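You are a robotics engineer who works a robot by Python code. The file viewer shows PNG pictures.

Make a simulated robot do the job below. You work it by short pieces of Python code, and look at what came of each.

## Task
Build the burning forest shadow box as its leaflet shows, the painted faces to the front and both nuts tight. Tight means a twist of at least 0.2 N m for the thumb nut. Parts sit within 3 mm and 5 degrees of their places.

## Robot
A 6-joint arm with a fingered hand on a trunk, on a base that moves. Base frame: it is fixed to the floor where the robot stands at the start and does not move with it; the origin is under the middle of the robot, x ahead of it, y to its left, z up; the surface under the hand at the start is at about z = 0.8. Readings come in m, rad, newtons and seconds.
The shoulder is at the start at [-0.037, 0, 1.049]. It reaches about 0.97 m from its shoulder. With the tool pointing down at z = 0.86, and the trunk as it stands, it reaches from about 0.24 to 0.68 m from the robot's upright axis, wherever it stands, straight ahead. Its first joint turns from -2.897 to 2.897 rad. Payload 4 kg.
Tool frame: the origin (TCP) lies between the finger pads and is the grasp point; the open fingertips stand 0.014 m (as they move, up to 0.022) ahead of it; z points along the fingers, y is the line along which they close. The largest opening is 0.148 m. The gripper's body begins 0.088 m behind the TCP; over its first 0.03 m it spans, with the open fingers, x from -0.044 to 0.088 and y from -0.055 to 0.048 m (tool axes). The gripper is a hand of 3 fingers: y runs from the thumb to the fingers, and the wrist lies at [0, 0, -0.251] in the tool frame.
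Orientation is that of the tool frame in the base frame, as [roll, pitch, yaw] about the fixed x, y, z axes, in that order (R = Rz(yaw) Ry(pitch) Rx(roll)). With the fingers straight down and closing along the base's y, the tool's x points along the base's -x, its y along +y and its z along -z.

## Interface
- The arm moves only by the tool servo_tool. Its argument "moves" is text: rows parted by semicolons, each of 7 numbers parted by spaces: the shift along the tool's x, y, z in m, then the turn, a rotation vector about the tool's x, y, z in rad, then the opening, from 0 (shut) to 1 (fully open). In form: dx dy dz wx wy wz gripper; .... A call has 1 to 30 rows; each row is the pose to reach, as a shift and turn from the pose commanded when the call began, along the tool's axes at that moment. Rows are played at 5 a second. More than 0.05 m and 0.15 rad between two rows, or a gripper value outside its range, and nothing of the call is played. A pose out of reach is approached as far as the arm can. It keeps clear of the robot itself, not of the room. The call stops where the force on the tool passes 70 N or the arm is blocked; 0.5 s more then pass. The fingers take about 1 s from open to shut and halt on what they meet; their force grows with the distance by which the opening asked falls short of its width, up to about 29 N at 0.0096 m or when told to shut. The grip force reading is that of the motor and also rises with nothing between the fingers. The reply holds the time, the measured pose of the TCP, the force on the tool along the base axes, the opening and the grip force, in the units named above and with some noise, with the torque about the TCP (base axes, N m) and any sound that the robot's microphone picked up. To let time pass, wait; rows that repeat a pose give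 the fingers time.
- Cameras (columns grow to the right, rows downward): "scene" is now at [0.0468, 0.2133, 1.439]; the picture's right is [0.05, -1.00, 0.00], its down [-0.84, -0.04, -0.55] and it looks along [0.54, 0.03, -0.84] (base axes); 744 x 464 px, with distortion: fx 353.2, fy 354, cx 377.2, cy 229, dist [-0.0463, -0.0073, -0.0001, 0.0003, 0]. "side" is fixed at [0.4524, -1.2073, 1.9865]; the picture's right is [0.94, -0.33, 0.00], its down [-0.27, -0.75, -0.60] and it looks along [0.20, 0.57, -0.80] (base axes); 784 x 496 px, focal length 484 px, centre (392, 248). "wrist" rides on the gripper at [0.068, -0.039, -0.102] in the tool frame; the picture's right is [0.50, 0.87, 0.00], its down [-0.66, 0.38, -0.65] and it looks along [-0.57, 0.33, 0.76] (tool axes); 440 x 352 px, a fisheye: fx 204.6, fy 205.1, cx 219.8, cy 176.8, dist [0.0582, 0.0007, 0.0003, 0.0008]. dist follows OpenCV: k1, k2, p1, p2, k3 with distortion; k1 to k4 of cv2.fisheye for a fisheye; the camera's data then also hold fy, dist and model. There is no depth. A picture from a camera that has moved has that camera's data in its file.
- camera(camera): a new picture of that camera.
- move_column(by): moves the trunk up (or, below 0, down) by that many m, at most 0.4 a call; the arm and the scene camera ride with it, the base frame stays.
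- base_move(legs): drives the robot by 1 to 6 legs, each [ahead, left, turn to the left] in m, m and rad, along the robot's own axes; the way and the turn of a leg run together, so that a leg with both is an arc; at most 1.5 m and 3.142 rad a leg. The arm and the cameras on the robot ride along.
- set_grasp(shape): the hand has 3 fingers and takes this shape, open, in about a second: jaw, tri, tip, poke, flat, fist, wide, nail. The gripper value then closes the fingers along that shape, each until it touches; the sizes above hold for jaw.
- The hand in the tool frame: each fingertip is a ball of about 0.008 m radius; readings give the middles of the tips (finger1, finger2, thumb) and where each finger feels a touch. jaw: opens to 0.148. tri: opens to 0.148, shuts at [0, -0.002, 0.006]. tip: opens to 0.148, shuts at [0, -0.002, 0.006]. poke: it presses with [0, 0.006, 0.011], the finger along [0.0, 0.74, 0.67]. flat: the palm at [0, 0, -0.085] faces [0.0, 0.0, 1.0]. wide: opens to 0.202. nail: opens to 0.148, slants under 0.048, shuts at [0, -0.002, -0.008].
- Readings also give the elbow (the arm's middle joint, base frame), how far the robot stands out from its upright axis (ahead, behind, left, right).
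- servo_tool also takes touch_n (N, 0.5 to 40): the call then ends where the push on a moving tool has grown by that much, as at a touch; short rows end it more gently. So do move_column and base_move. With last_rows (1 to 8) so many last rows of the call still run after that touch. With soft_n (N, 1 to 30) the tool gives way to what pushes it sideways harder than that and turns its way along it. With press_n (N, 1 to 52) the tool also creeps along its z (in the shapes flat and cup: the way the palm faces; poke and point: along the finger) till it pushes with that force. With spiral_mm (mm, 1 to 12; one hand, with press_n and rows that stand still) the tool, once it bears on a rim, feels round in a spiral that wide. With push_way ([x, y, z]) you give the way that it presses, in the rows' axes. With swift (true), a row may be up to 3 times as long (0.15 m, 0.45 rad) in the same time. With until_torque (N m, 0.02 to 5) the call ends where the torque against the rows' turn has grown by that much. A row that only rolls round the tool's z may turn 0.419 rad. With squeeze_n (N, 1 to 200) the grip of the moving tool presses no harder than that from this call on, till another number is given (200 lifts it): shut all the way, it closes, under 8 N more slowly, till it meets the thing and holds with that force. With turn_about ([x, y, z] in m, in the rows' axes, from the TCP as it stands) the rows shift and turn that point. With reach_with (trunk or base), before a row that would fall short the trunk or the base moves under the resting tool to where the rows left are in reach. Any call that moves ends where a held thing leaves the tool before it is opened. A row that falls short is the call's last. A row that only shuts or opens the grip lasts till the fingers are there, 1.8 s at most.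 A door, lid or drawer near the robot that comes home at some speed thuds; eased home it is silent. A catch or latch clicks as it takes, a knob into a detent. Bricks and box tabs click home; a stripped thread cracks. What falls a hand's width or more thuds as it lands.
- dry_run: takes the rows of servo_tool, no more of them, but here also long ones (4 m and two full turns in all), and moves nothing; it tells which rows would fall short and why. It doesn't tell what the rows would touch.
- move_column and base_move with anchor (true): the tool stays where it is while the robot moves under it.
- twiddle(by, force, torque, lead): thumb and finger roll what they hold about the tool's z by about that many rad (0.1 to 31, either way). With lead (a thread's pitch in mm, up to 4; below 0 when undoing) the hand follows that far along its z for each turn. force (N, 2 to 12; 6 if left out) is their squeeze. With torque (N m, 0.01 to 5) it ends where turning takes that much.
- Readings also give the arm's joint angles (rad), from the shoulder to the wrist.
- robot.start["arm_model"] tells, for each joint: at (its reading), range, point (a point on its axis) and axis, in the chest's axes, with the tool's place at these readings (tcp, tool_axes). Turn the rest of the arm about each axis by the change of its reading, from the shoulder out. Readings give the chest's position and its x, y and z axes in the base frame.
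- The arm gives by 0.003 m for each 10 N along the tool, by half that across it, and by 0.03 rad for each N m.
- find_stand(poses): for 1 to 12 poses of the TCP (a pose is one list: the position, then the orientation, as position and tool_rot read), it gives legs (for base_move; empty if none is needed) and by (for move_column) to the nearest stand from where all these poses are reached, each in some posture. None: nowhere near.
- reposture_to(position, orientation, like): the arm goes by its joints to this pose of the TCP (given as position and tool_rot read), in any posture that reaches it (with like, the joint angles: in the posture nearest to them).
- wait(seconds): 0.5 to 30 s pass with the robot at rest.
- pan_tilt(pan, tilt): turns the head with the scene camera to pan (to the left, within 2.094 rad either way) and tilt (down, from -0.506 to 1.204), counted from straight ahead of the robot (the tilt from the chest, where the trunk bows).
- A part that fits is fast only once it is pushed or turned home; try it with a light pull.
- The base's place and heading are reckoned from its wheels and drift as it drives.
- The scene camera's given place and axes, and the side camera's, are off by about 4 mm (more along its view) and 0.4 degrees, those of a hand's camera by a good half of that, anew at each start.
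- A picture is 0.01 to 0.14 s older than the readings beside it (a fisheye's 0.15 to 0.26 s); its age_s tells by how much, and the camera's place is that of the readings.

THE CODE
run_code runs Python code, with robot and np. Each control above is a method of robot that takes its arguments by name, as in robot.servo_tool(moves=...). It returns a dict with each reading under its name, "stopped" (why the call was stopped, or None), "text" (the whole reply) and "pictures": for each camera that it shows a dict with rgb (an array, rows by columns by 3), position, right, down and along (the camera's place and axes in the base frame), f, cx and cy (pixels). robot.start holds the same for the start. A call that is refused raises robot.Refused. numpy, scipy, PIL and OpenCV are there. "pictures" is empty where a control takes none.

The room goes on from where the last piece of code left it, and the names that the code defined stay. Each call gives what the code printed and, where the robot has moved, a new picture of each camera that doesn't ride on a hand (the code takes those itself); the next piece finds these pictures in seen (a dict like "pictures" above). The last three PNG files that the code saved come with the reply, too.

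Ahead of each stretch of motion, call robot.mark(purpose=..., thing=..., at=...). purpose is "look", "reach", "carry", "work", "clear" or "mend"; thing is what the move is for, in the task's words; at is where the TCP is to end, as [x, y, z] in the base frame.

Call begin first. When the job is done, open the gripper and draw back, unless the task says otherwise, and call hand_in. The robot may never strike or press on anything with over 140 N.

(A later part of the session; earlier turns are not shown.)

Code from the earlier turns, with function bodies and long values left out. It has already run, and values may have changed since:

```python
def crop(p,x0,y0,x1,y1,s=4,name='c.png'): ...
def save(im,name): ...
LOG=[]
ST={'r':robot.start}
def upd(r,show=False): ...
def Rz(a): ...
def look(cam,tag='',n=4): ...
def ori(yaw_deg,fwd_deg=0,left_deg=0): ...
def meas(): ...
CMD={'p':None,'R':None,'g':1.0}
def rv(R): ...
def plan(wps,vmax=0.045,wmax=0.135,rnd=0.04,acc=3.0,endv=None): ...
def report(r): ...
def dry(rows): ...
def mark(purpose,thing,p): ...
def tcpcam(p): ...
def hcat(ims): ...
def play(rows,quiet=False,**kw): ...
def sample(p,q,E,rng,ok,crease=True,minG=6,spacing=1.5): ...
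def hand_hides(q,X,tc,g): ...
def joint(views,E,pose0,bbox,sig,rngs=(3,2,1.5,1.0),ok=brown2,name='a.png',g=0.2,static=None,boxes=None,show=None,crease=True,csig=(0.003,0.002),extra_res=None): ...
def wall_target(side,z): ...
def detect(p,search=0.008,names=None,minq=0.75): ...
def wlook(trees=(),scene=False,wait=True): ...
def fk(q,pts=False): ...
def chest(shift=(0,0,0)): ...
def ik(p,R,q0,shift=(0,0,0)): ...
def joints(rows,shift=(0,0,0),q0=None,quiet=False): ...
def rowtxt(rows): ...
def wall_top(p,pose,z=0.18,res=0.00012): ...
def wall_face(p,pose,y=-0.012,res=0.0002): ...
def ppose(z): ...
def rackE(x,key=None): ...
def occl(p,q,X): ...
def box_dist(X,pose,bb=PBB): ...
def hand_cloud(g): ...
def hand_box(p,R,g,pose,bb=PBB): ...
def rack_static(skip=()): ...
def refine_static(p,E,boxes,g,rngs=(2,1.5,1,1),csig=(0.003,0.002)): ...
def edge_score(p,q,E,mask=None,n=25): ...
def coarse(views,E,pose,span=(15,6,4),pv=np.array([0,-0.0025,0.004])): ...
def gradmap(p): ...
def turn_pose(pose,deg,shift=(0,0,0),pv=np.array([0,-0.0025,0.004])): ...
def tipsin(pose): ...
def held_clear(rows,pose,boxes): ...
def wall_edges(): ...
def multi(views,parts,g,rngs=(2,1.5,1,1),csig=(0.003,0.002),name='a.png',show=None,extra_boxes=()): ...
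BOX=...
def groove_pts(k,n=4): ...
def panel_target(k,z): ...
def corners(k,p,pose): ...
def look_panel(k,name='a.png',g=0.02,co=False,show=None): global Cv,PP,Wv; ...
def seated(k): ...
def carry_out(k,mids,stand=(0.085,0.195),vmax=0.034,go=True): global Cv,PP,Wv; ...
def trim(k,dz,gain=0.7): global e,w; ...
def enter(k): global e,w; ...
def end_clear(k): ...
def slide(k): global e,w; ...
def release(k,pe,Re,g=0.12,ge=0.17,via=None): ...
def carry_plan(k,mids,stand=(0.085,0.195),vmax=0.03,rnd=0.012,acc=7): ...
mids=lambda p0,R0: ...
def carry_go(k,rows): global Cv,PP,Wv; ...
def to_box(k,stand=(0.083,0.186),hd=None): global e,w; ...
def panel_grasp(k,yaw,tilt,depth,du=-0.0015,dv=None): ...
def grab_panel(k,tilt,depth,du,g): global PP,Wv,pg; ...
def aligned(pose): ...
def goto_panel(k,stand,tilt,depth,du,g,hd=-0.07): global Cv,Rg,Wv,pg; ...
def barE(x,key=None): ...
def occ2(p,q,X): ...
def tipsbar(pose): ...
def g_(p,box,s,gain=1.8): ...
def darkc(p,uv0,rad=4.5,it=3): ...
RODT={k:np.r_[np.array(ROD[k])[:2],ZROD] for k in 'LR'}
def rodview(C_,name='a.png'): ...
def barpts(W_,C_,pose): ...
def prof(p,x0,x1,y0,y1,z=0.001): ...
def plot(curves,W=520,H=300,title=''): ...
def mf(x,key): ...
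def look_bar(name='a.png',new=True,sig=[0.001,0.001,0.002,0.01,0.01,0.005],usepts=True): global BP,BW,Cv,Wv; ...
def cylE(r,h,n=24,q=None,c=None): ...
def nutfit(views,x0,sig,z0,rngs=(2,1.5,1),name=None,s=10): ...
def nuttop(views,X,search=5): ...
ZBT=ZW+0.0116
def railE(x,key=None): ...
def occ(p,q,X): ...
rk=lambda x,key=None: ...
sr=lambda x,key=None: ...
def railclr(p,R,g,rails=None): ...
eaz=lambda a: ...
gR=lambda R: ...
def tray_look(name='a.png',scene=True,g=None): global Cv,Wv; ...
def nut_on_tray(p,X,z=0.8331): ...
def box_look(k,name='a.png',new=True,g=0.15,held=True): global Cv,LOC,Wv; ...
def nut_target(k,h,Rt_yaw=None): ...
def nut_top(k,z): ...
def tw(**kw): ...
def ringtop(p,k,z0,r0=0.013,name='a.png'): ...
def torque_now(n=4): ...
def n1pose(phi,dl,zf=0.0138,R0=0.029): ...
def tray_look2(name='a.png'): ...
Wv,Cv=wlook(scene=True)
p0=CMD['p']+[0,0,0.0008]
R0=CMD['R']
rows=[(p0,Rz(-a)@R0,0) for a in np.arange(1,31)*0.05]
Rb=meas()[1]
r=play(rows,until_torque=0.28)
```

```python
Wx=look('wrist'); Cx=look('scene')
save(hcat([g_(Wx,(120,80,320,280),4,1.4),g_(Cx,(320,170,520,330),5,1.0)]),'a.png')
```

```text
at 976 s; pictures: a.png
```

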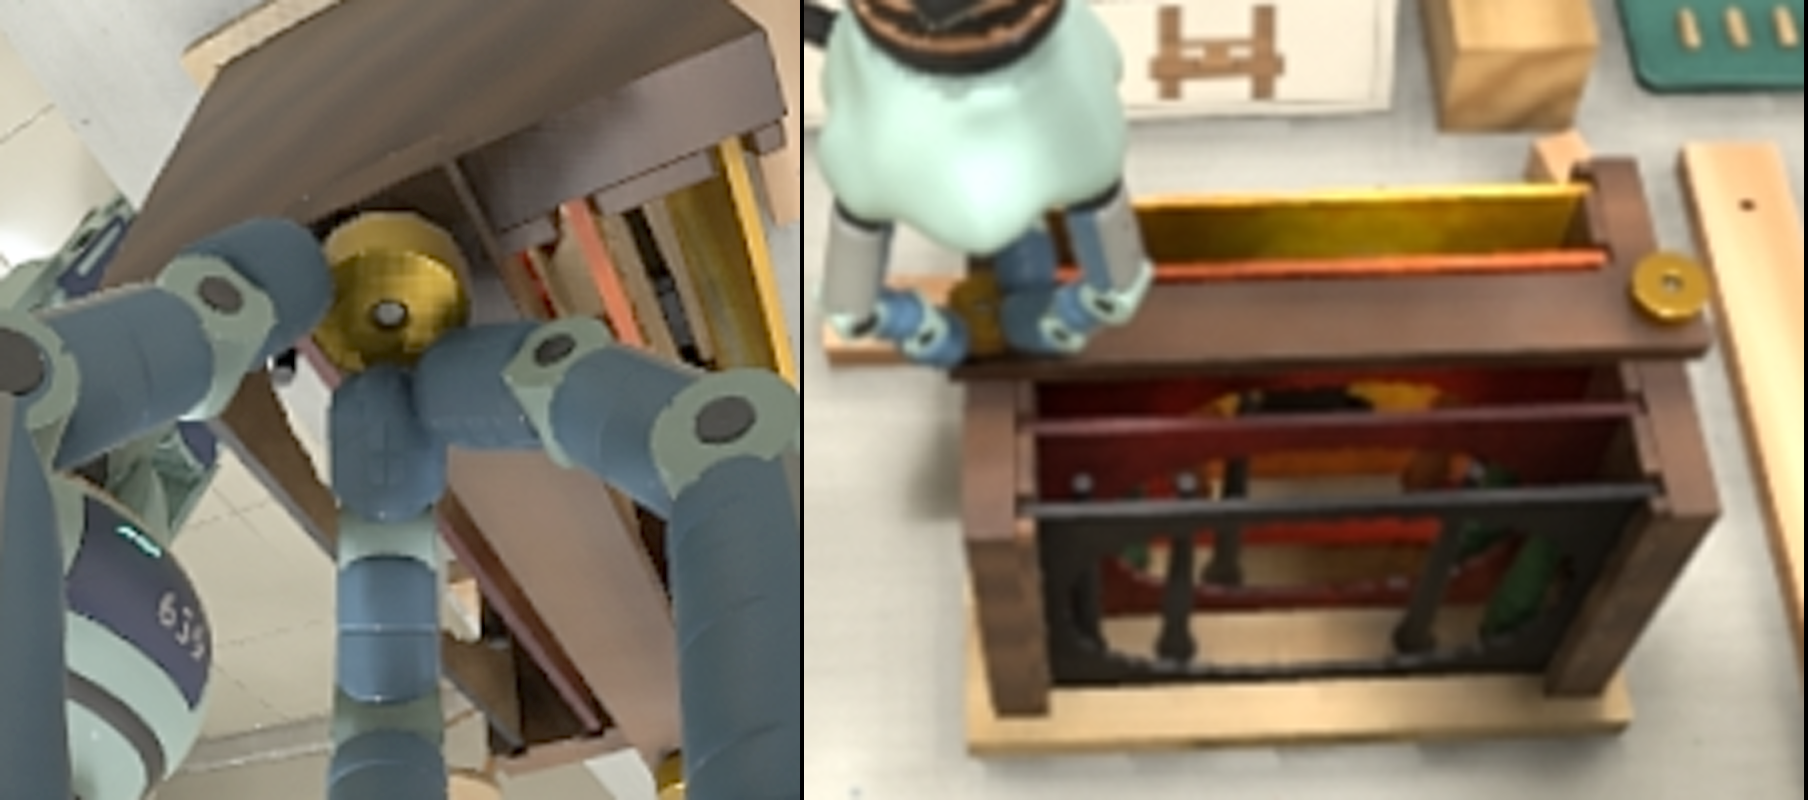

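```python
p0=CMD['p'].copy(); R0=CMD['R']
mark('mend','thumb nut',p0)
r=play([(p0+[0,0,0.0005],R0,0.25)]); print(r['fingertips'])
box_look('L',held=False,g=0.25); ringtop(Wv,'L',ZBT+0.016,name='c.png'); report(ST['r']); print(ST['r']['fingertips'])
```

```text
t979.7 meas [0.465  0.4958 1.0317] d-cmd(mm) [-2.2 -0.7  4.1] rot(mrad) [-4. -0. -3.] F [-0.9  0.7 -1.1] M [-0.01  0.03  0.02] open 0.0381 gf 0.1 
    joints allow a turn about the tool's z of: [1.396, -4.538]
[[0.0231, 0.0145, 0.0042], [-0.0232, 0.0124, 0.0054], [0.0005, -0.0273, 0.0057]]
multi w:board 89 0.10 w:wL 171 0.15 w:wR 40 0.09 w:rods 10 0.21 w:yellow 1 0.12 w:orange 52 0.12 w:dred 106 0.10 w:black 74 0.10 w:bar 231 0.24 s:board 107 0.13 s:wL 90 0.16 s:wR 128 0.19 s:rods 2 0.79 s:yellow 78 0.15 s:orange 121 0.20 s:dred 154 0.20 s:black 156 0.20 s:bar 273 0.18
    wL [ 0.7 -0.7  0.2] [ 0.   -0.   -0.17]
    wR [ 0.2  0.5 -0.1] [-0.01 -0.   -0.04]
    yellow [-0.  -0.  -0.1] [-0. -0. -0.]
    orange [0.4 0.  0.2] [0.   0.   0.03]
    red [0. 0. 0.] [ 0. -0.  0.]
    dred [ 0.7  0.  -0.1] [0.   0.   0.04]
    black [ 0.9  0.  -0.2] [-0.    0.    0.01]
    bar [ 0.2 -0.8  0.4] [ 0.06 -0.02  0.14]
tcp [0.4671 0.4965 1.0289] cam-cmd [-0.2  0.   1.3] [-4.8 -3.3 -0.8]
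nut top above bar 16.4 r 12.9 n 47
t980.2 meas [0.465  0.4957 1.0316] d-cmd(mm) [-2.3 -0.8  4. ] rot(mrad) [-4. -0. -3.] F [-0.3  0.2  0.4] M [-0.02  0.03  0.01] open 0.0381 gf 0.1 
    mean force: [0.28, 0.31, 0.07]
[[0.0231, 0.0145, 0.0042], [-0.0232, 0.0124, 0.0054], [0.0005, -0.0273, 0.0057]]
at 980 s; pictures: scene, side, b.png, a.png, c.png
```

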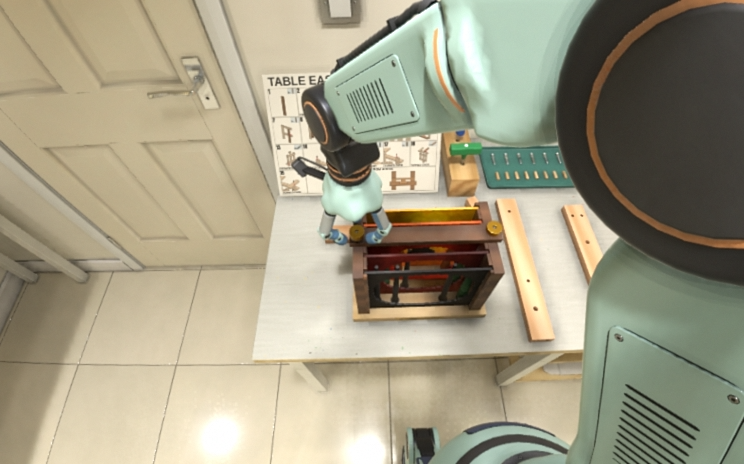

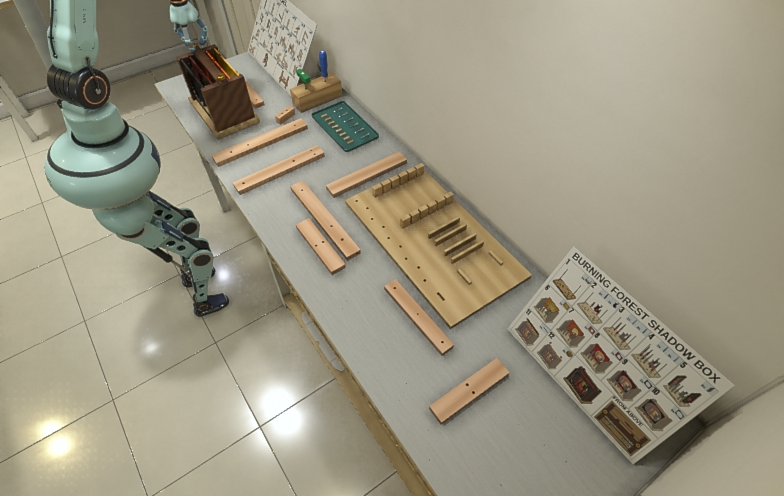

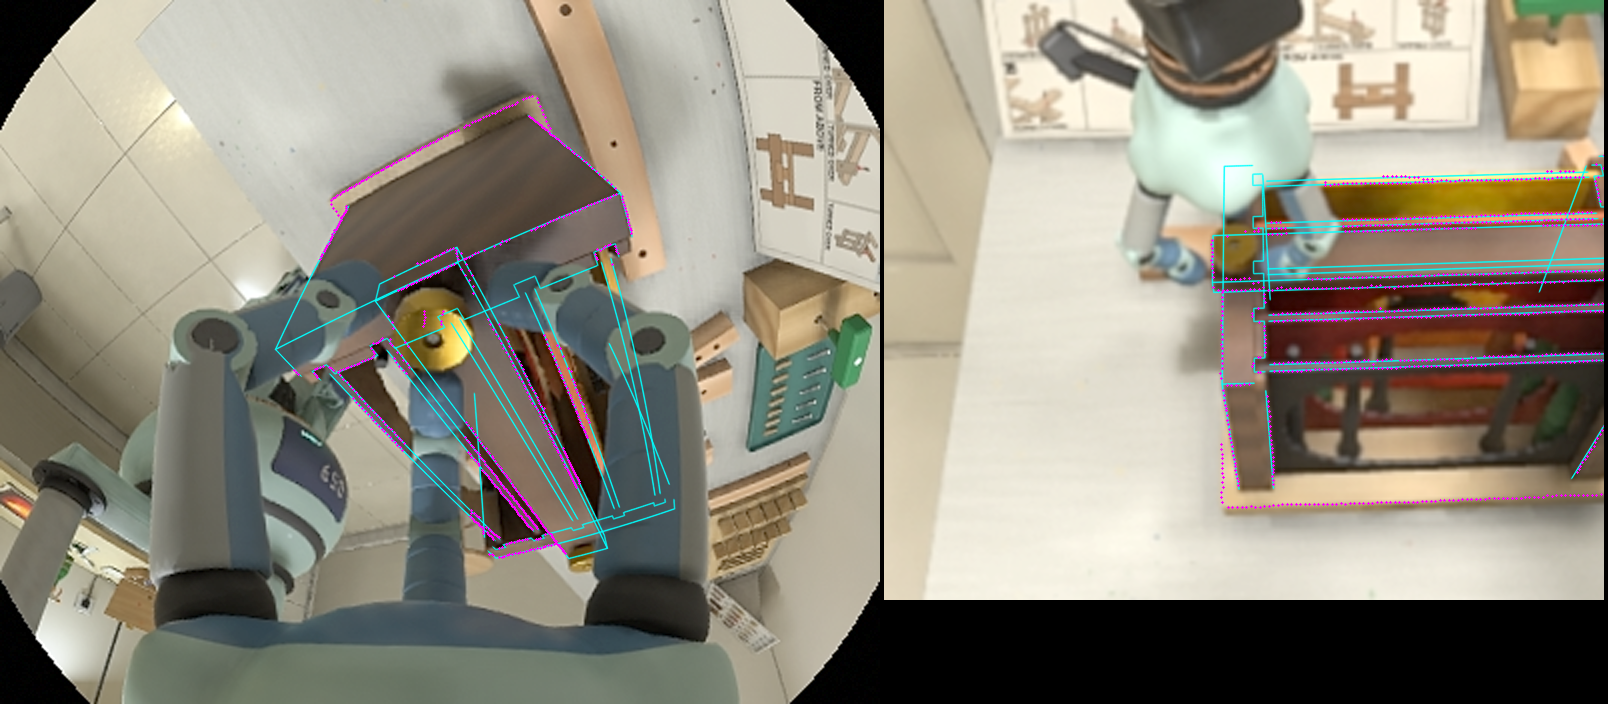

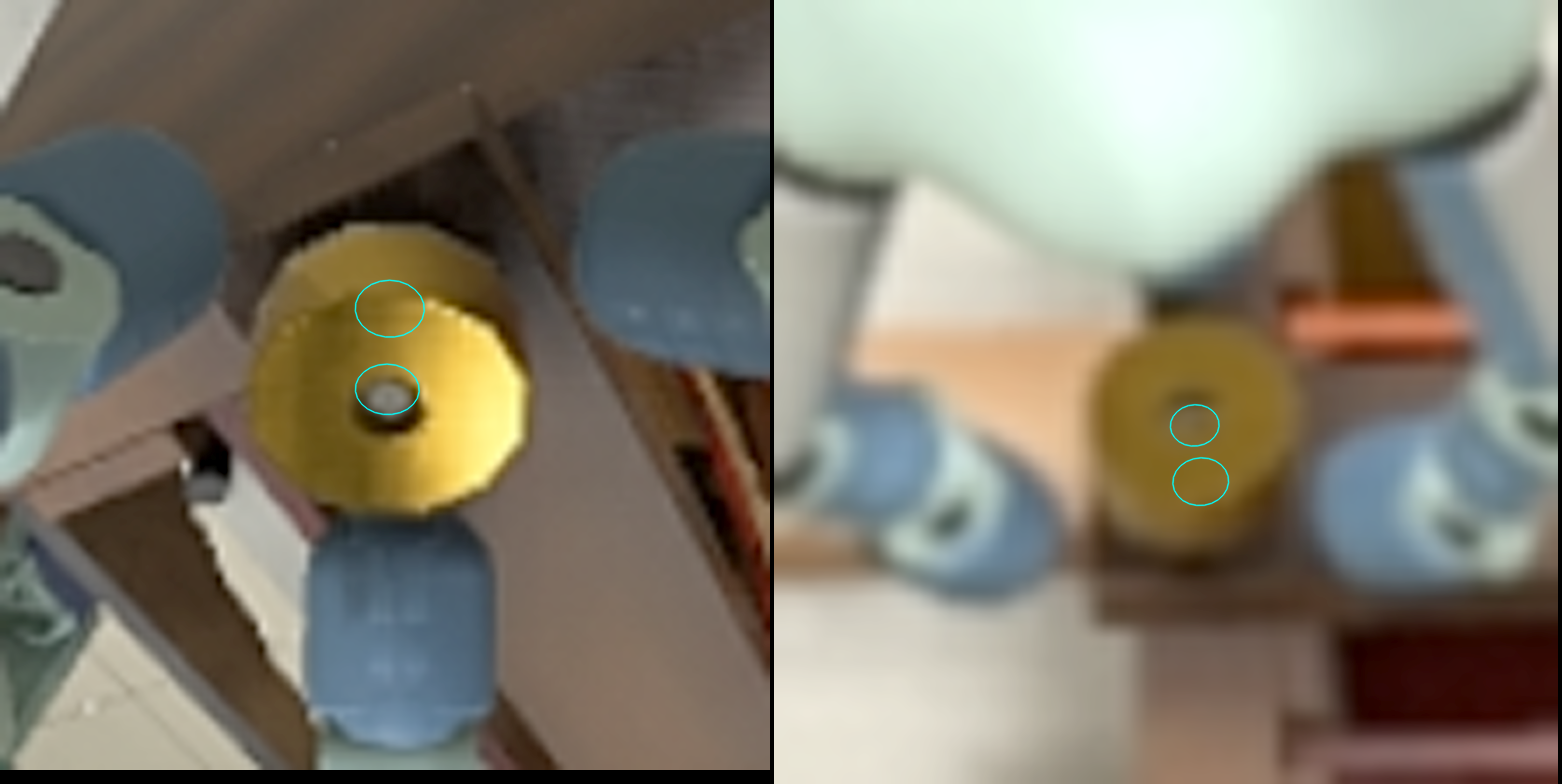

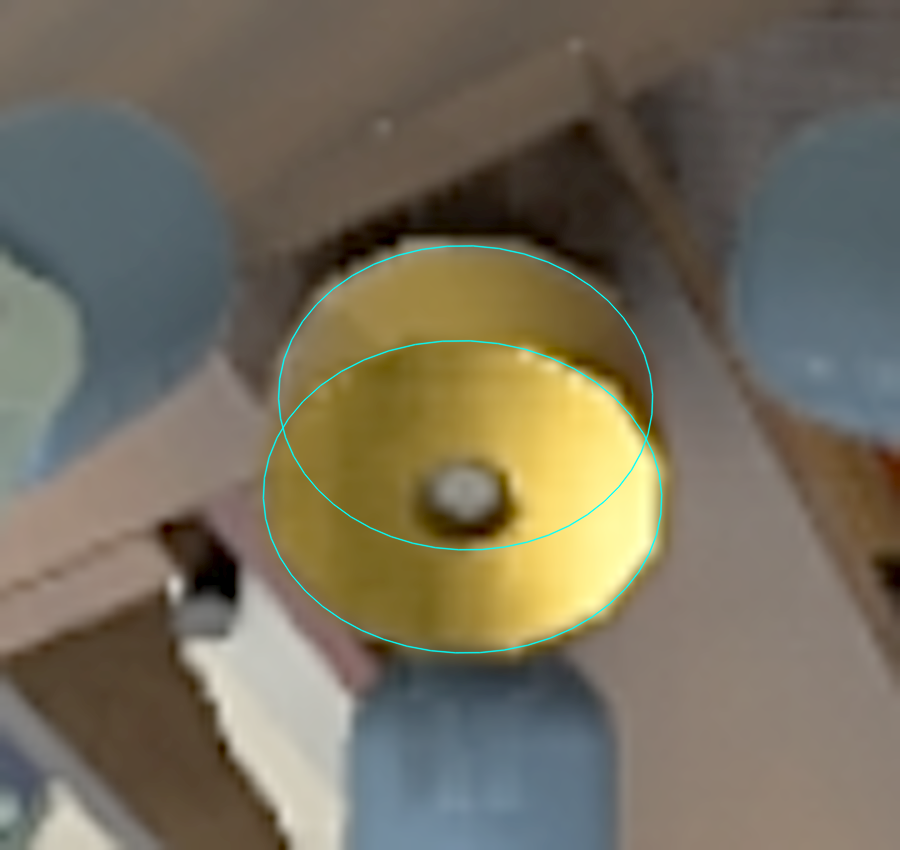

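```python
p0=CMD['p']+[-0.0014,-0.001,-0.0004]; R0=CMD['R']
mark('work','thumb nut',p0)
r=play([(p0,R0,0.25),(p0,R0,0)],squeeze_n=16); print(r['fingertips'])
rows=[(p0,Rz(-a)@R0,0) for a in np.arange(1,14)*0.04]
Rb=meas()[1]
r=play(rows,until_torque=0.27); print('turned',rv(meas()[1]@Rb.T).round(3),r['fingertips']); torque_now(2)
```

```text
t981.5 meas [0.4644 0.4939 1.031 ] d-cmd(mm) [-1.5 -1.6  3.8] rot(mrad) [-5.  0. -3.] F [-2.1  0.3 -0.2] M [-0.01  0.03  0.03] open 0.0219 gf 15.7 
    touch: [[0.0114, 0.0069, 0.0061], [-0.0111, 0.0066, 0.0068], [-0.0004, -0.0133, 0.0063]]
    joints allow a turn about the tool's z of: [1.396, -4.538]
[[0.0156, 0.0088, 0.0055], [-0.0162, 0.0094, 0.0062], [0.0002, -0.0198, 0.0062]]
t984.6 meas [0.4649 0.4948 1.0303] d-cmd(mm) [-0.9 -0.7  3.1] rot(mrad) [ -0.   2. 135.] F [1.6 0.2 0. ] M [-0.01  0.04  0.31] open 0.0208 gf 15.8 | STOP: stopped in row 11: the torque grew by the amount asked; the commanded pose is now the measured one
    touch: [[0.0109, 0.0065, 0.0052], [-0.0111, 0.0085, 0.0062], [-0.0001, -0.0115, 0.0041]]
    joints allow a turn about the tool's z of: [0.873, -4.887]
turned [ 0.004  0.001 -0.382] [[0.0162, 0.0064, 0.0048], [-0.0149, 0.0104, 0.006], [0.0, -0.0177, 0.0042]]
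Mz [np.float64(0.31), np.float64(0.36), np.float64(0.33)] mean 0.345 F [ 2.39  0.34 -0.09]
at 986 s; pictures: scene, side
```

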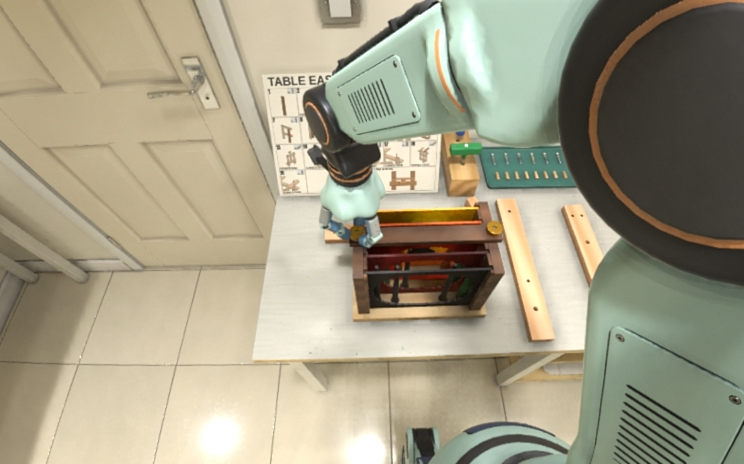

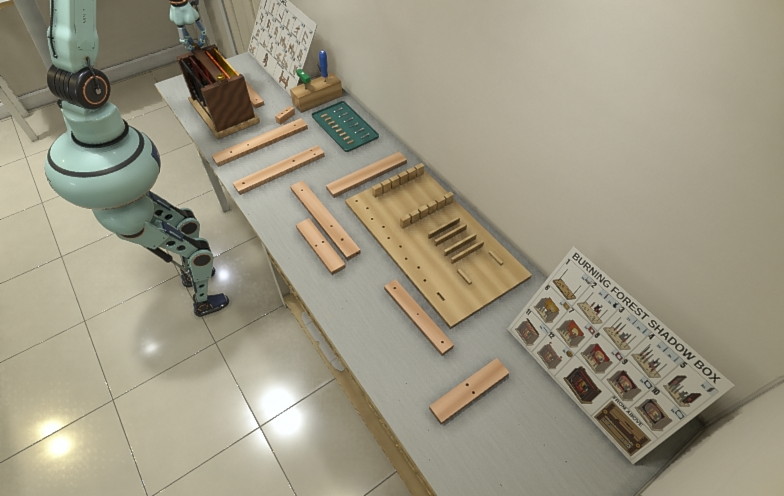

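```python
p0=CMD['p'].copy(); R0=CMD['R']
off=np.array([0.4671,0.4965,1.0289])-np.array([0.465,0.4957,1.0316])   # camera minus reading, from the last look
RR=ori(-135); tR=np.r_[RODT['R'][:2],1.0290]-RR@np.array([-0.0013,0.0006,0]); pR=tR-off
mark('clear','thumb nut',p0+[0,0,0.035])
rows=[(p0,R0,0.28)]; CMD['g']=0.28
rows+=plan([(p0+[0,0,0.04],R0,0.28),(pR+[0,0,0.04],RR,0.28),(pR+[0,0,0.018],RR,0.28)],vmax=0.035,rnd=0.022,acc=2.5); CMD['g']=0
ok,Qs=joints(rows); print(ok,[tuple((p-p0).round(3)[1:].tolist()) for p,R,g in rows])
r=play(rows[:4],quiet=True) if False else None
mark('reach','thumb nut',tR)
r=play(rows)
box_look('R',held=False,g=0.28); ringtop(Wv,'R',ZBT+0.016,name='c.png'); print('to target',((tR-tcpcam(Wv)[0])*1e3).round(1))
```

```text
joints end [-0.08  0.12  0.    2.09 -0.01  0.83  0.8 ] margins [2.23 1.55 0.47 2.79 1.07 1.02] err 0.0000 max step 0.18
True [(0.0, 0.0), (0.0, 0.01), (-0.002, 0.031), (-0.027, 0.04), (-0.061, 0.04), (-0.094, 0.041), (-0.128, 0.041), (-0.161, 0.041), (-0.195, 0.041), (-0.228, 0.041), (-0.24, 0.029), (-0.24, 0.019)]
t989.1 meas [0.4623 0.2544 1.0489] d-cmd(mm) [-3.3 -0.5 -0.8] rot(mrad) [ 0.  0. -5.] F [-0.1 -0.3 -0.4] M [0.02 0.02 0.01] open 0.043 gf 0.1 
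    joints allow a turn about the tool's z of: [2.094, -3.84]
multi w:wR 96 0.23 w:rods 5 0.55 w:yellow 125 0.24 w:orange 137 0.17 w:dred 169 0.11 w:black 165 0.07 w:bar 263 0.27 s:board 109 0.23 s:wL 122 0.17 s:wR 105 0.18 s:rods 4 0.77 s:yellow 96 0.16 s:orange 145 0.22 s:dred 153 0.22 s:black 156 0.21 s:bar 277 0.14
    wL [-0.  -0.6  0.1] [ 0.01 -0.   -0.  ]
    wR [ 0.2 -0.1 -0.1] [ 0.   -0.   -0.01]
    yellow [-0.3 -0.  -0.1] [-0.01 -0.    0.15]
    orange [-0.  -0.   0.2] [-0.   -0.   -0.02]
    red [ 0. -0.  0.] [ 0.  0. -0.]
    dred [0.1 0.  0. ] [-0.    0.    0.02]
    black [ 0.2  0.  -0.1] [-0.    0.    0.02]
    bar [-0.2 -0.2  0.1] [-0.02  0.02 -0.11]
tcp [0.4648 0.2571 1.0469] cam-cmd [-0.8  2.1 -2.8] [ 0.  -4.4 -4. ]
nut top above bar 15.7 r 13.2 n 41
to target [  2.9  -1.3 -17.9]
at 990 s; pictures: scene, side, b.png, a.png, c.png
```

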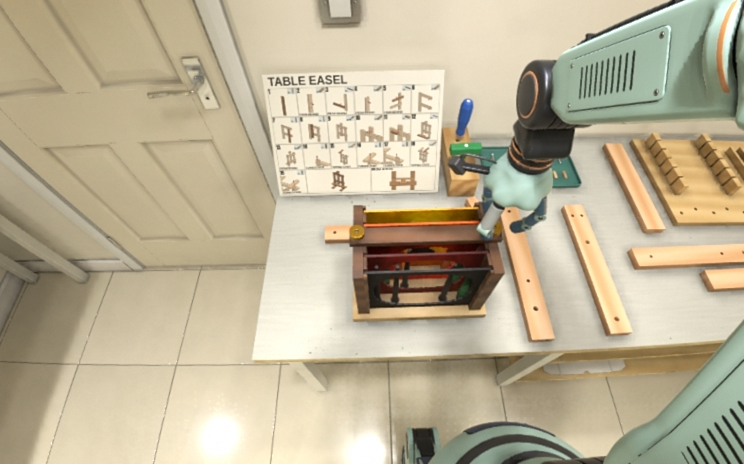

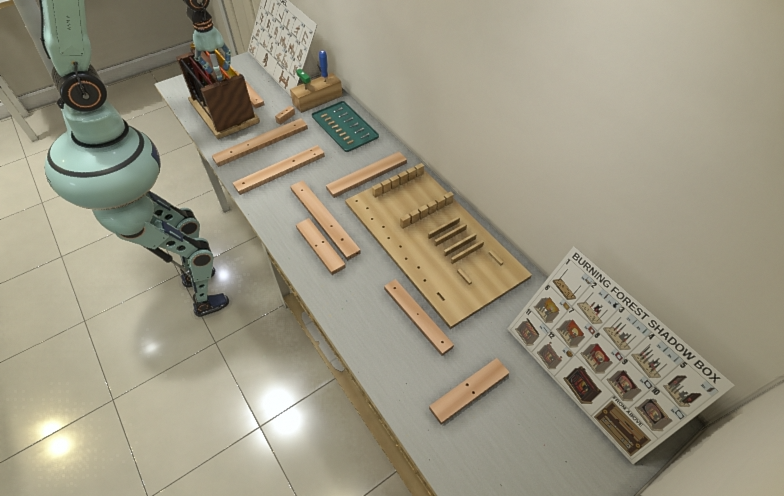

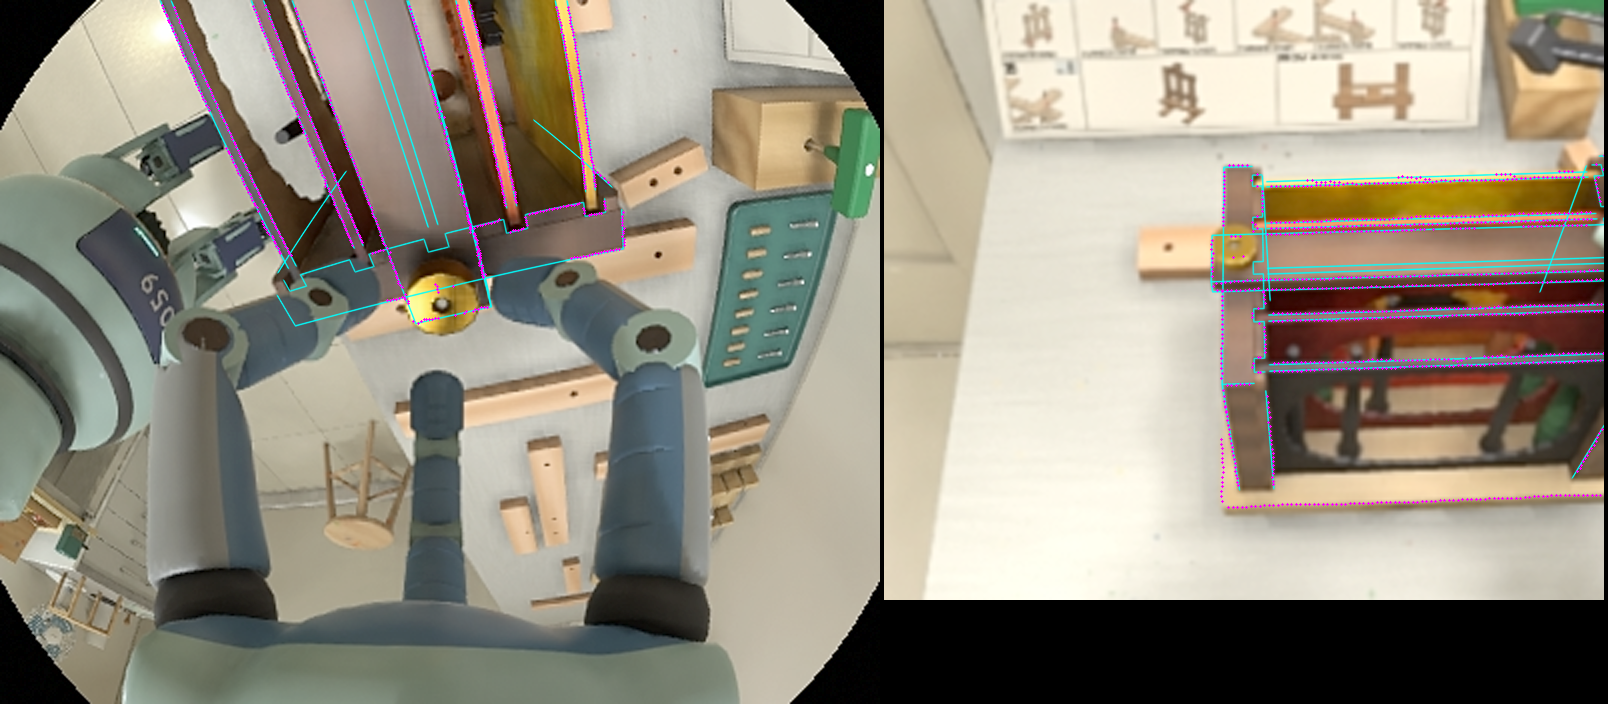

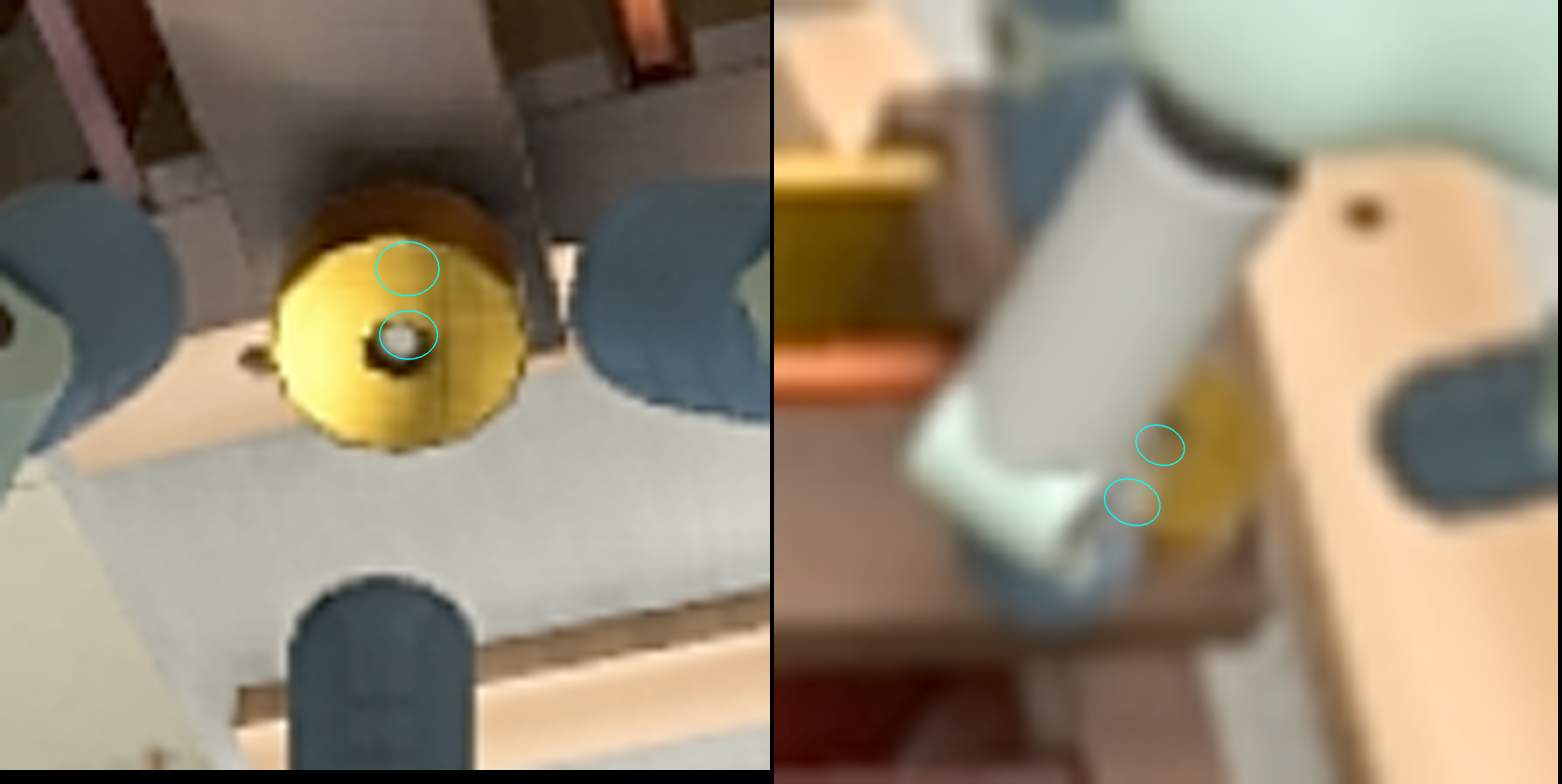

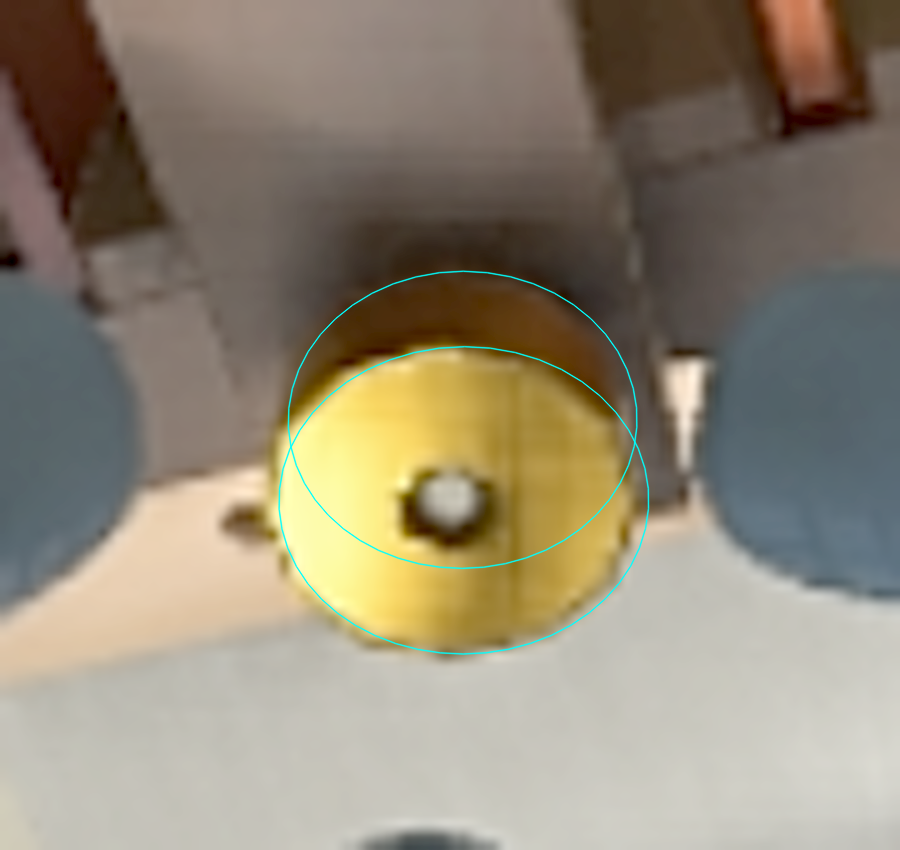

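```python
p0=CMD['p'].copy(); R0=CMD['R']; c=np.array([0.002,-0.0012,0])
rows=[(p0+c*min(1,z/0.008)-[0,0,z],R0,0.28) for z in (0.004,0.010,0.015,0.018)]
r=play(rows)
box_look('R',held=False,g=0.28,name='a.png'); e=tR+[-0.0007,0,0]-tcpcam(Wv)[0]; print('to target',(e*1e3).round(1))
if np.linalg.norm(e)<0.003:
    p0=CMD['p']+e*0.7; mark('work','thumb nut',tR)
    r=play([(p0,R0,0)],squeeze_n=16); print(r['fingertips'])
    if r['grip_force']<12: r=upd(robot.wait(seconds=0.5)); report(r)
    rows=[(p0,Rz(-a)@R0,0) for a in np.arange(1,14)*0.04]
    Rb=meas()[1]
    r=play(rows,until_torque=0.27); print('turned',rv(meas()[1]@Rb.T).round(3),r['fingertips']); torque_now(2)
```

```text
t990.9 meas [0.4648 0.2528 1.032 ] d-cmd(mm) [-2.8 -1.   0.3] rot(mrad) [ 1. -2. -6.] F [-0.6  0.9 -0.1] M [ 0.03 -0.01 -0.04] open 0.043 gf 0.1 
    joints allow a turn about the tool's z of: [2.094, -3.84]
multi w:wR 95 0.26 w:rods 9 0.20 w:yellow 133 0.22 w:orange 145 0.16 w:dred 170 0.10 w:black 161 0.07 w:bar 287 0.34 s:board 108 0.21 s:wL 122 0.16 s:wR 103 0.19 s:rods 2 0.69 s:yellow 102 0.15 s:orange 145 0.22 s:dred 153 0.21 s:black 157 0.18 s:bar 263 0.15
    wL [ 0.1 -0.5  0.1] [ 0. -0. -0.]
    wR [ 0.3 -0.1 -0.1] [ 0.  -0.  -0.1]
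    yellow [-0.1 -0.  -0.2] [-0.01 -0.    0.13]
    orange [0.2 0.  0.2] [-0.    0.   -0.02]
    red [0. 0. 0.] [-0. -0.  0.]
    dred [0.2 0.  0. ] [-0.    0.    0.02]
    black [ 0.3  0.  -0.1] [-0.    0.    0.01]
    bar [-0.1 -0.3  0.2] [ 0.    0.01 -0.1 ]
tcp [0.4662 0.2557 1.0305] cam-cmd [-1.4  2.  -1.2] [ 0.6 -3.  -4.8]
to target [ 0.8  0.  -1.5]
t992.0 meas [0.4665 0.253  1.0305] d-cmd(mm) [-1.6 -0.8 -0.1] rot(mrad) [-0. -0. -5.] F [-0.5 -0.3 -0.2] M [ 0.01 -0.02  0.02] open 0.0275 gf 0.1 
    joints allow a turn about the tool's z of: [2.094, -3.84]
[[0.021, 0.0105, 0.0057], [-0.019, 0.0116, 0.0062], [-0.0008, -0.0219, 0.006]]
t992.6 meas [0.4664 0.2529 1.03  ] d-cmd(mm) [-1.7 -0.9 -0.6] rot(mrad) [-1.  0. -5.] F [-0.3 -0.   0.8] M [ 0.04 -0.02 -0.03] open 0.0208 gf 11.2 
    mean force: [-0.08, 0.58, 0.92]
    touch: [[0.0116, 0.0065, 0.0062], [-0.01, 0.0053, 0.0057], [0.0002, -0.0139, 0.0062]]
t995.6 meas [0.4652 0.2522 1.0293] d-cmd(mm) [-3.  -1.5 -1.3] rot(mrad) [  1.   2. 220.] F [ 0.1 -0.1  1.4] M [0.03 0.03 0.26] open 0.0207 gf 16.2 | STOP: stopped in row 9: the torque grew by the amount asked; the commanded pose is now the measured one
    touch: [[0.0114, 0.0047, 0.0049], [-0.0098, 0.0059, 0.0045], [0.0011, -0.0136, 0.0065]]
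    joints allow a turn about the tool's z of: [1.92, -4.014]
turned [ 0.001  0.002 -0.295] [[0.0156, 0.0071, 0.0047], [-0.012, 0.0098, 0.005], [0.0, -0.0187, 0.0058]]
Mz [np.float64(0.26), np.float64(0.28), np.float64(0.3)] mean 0.290 F [ 0.2  -0.72 -0.22]
at 997 s; pictures: scene, side, b.png, a.png
```

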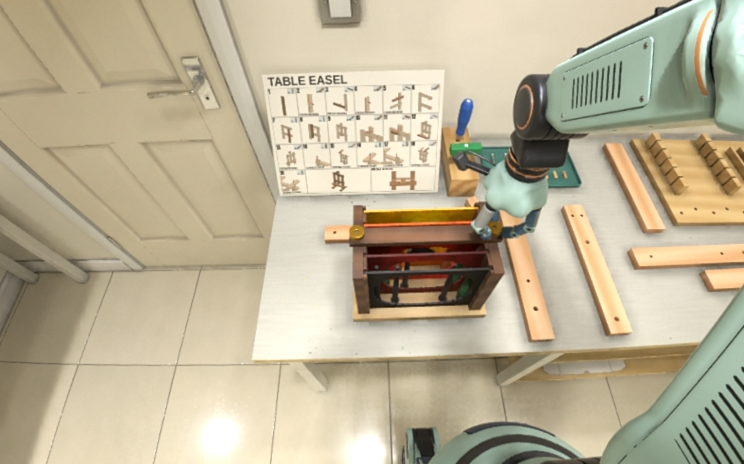

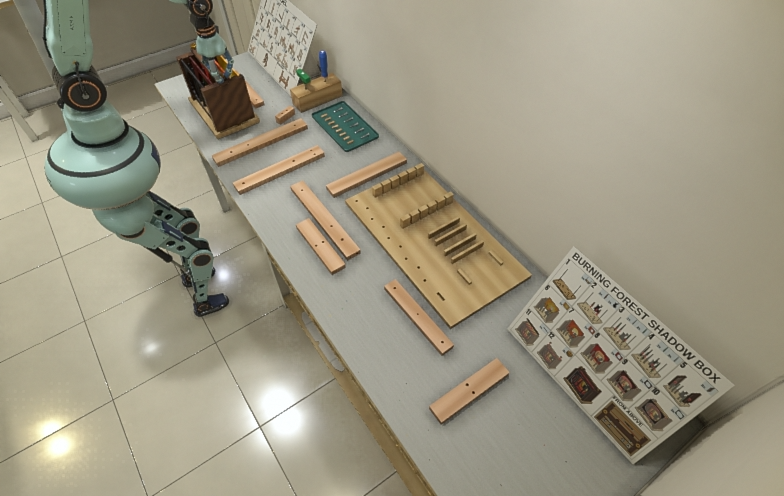

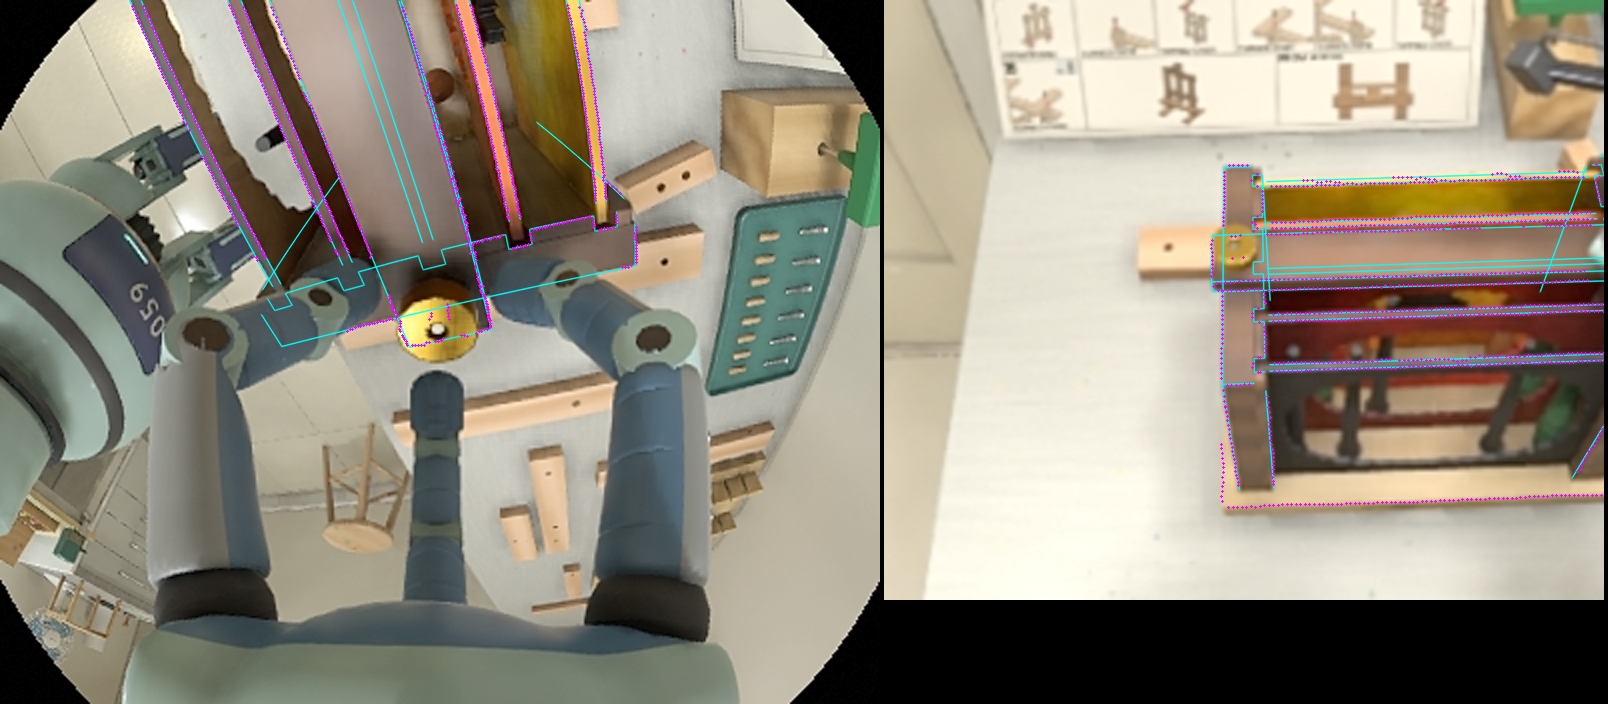

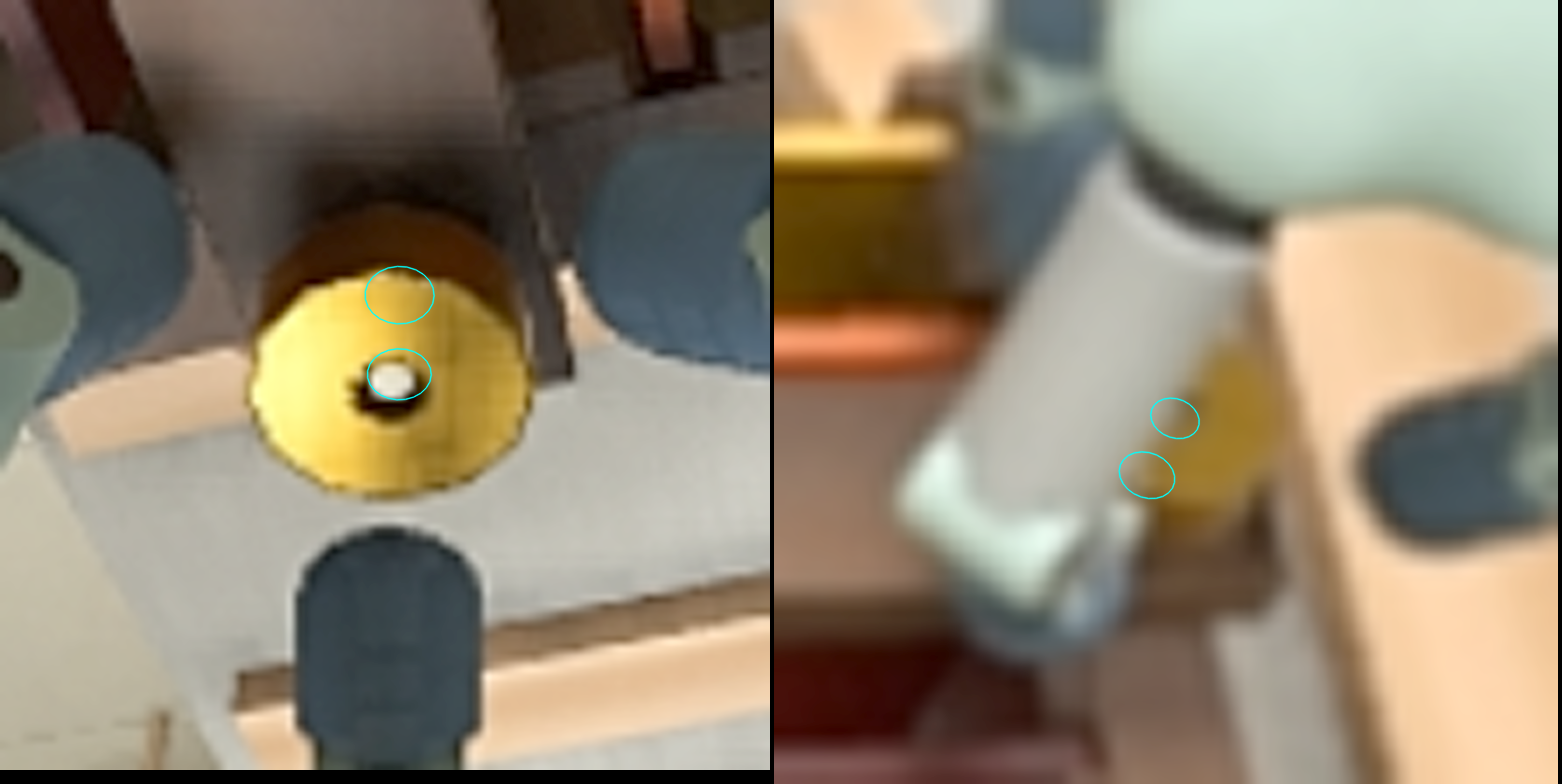

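```python
p0=CMD['p'].copy(); R0=CMD['R']; pend=np.array([0.41,0.13,1.15])
mark('clear','thumb nut',pend)
rows=[(p0,R0,0.3)]; CMD['g']=0.3
rows+=plan([(p0+[0,0,0.05],R0,0.34),(pend,ori(-150),1.0)],vmax=0.035,rnd=0.025,acc=2.5); CMD['g']=0
ok,Qs=joints(rows); print(ok,dry(rows))
r=play(rows,squeeze_n=200)
Wv,Cv=wlook(scene=True)
LOC,wor=multi2([Wv,Cv],BOX,1.0,rngs=(3,2,1.5,1),name=None)
save(hcat([g_(Cv,(335,185,520,335),6,1.3)]),'a.png'); crop(Wv,0,0,440,352,2,'w.png')
print([l['text'] for l in LOG[-120:] if 'sound' in l.get('text','') or 'crack' in l.get('text','')][:3])
print(sorted({k for l in LOG for k in l}))
```

```text
joints end [ 0.29 -0.09  0.    2.04  0.03  1.1   0.67] margins [2.57 1.38 0.45 2.83 0.91 1.91] err 0.0000 max step 0.10
True every row is in reach
t999.5 meas [0.4106 0.1306 1.1512] d-cmd(mm) [0.6 0.6 1.2] rot(mrad) [ 6. -1. -8.] F [ 0.4 -0.8  0.1] M [0.03 0.02 0.02] open 0.1454 gf 0.1 
    joints allow a turn about the tool's z of: [2.269, -3.665]
multi w:board 43 0.19 w:wR 60 0.11 s:board 108 0.19 s:wL 121 0.16 s:wR 128 0.20 s:rods 3 0.50 s:yellow 85 0.13 s:orange 145 0.23 s:dred 152 0.22 s:black 158 0.19 s:bar 304 0.13
    wL [ 0.1 -0.6  0.1] [ 0.01 -0.    0.  ]
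    wR [-0.1  0.1 -0.1] [ 0.   -0.01 -0.  ]
    yellow [-0.4 -0.  -0.1] [-0.01 -0.    0.09]
    orange [0.3 0.  0.1] [-0.  0.  0.]
    red [ 0. -0. -0.] [-0. -0. -0.]
    dred [0.2 0.  0. ] [-0.    0.    0.02]
    black [0.2 0.  0. ] [-0.    0.    0.02]
    bar [ 0.1 -0.4 -0. ] [-0.    0.01  0.01]
[]
['chest axes', 'chest position', 'clock', 'cmd', 'elbow', 'fingers rolled', 'fingertips', 'grip_force', 'head pan, tilt', 'joint angles', "joints allow a turn about the tool's z of", 'mean force', 'opening', 'position', 'robot x, y, heading', 'shape', 'stands out', 'stopped', 'stopped in leg 1', 'stopped in row 10', 'stopped in row 11', 'stopped in row 14', 'stopped in row 5', 'stopped in row 6', 'stopped in row 7', 'stopped in row 8', 'stopped in row 9', 'stops so far', 'strokes', 'text', 'tool_rot', 'touch', 'trunk travel left (down, up)', 'wrist_force', 'wrist_torque']
at 1000 s; pictures: scene, side, a.png, w.png
```

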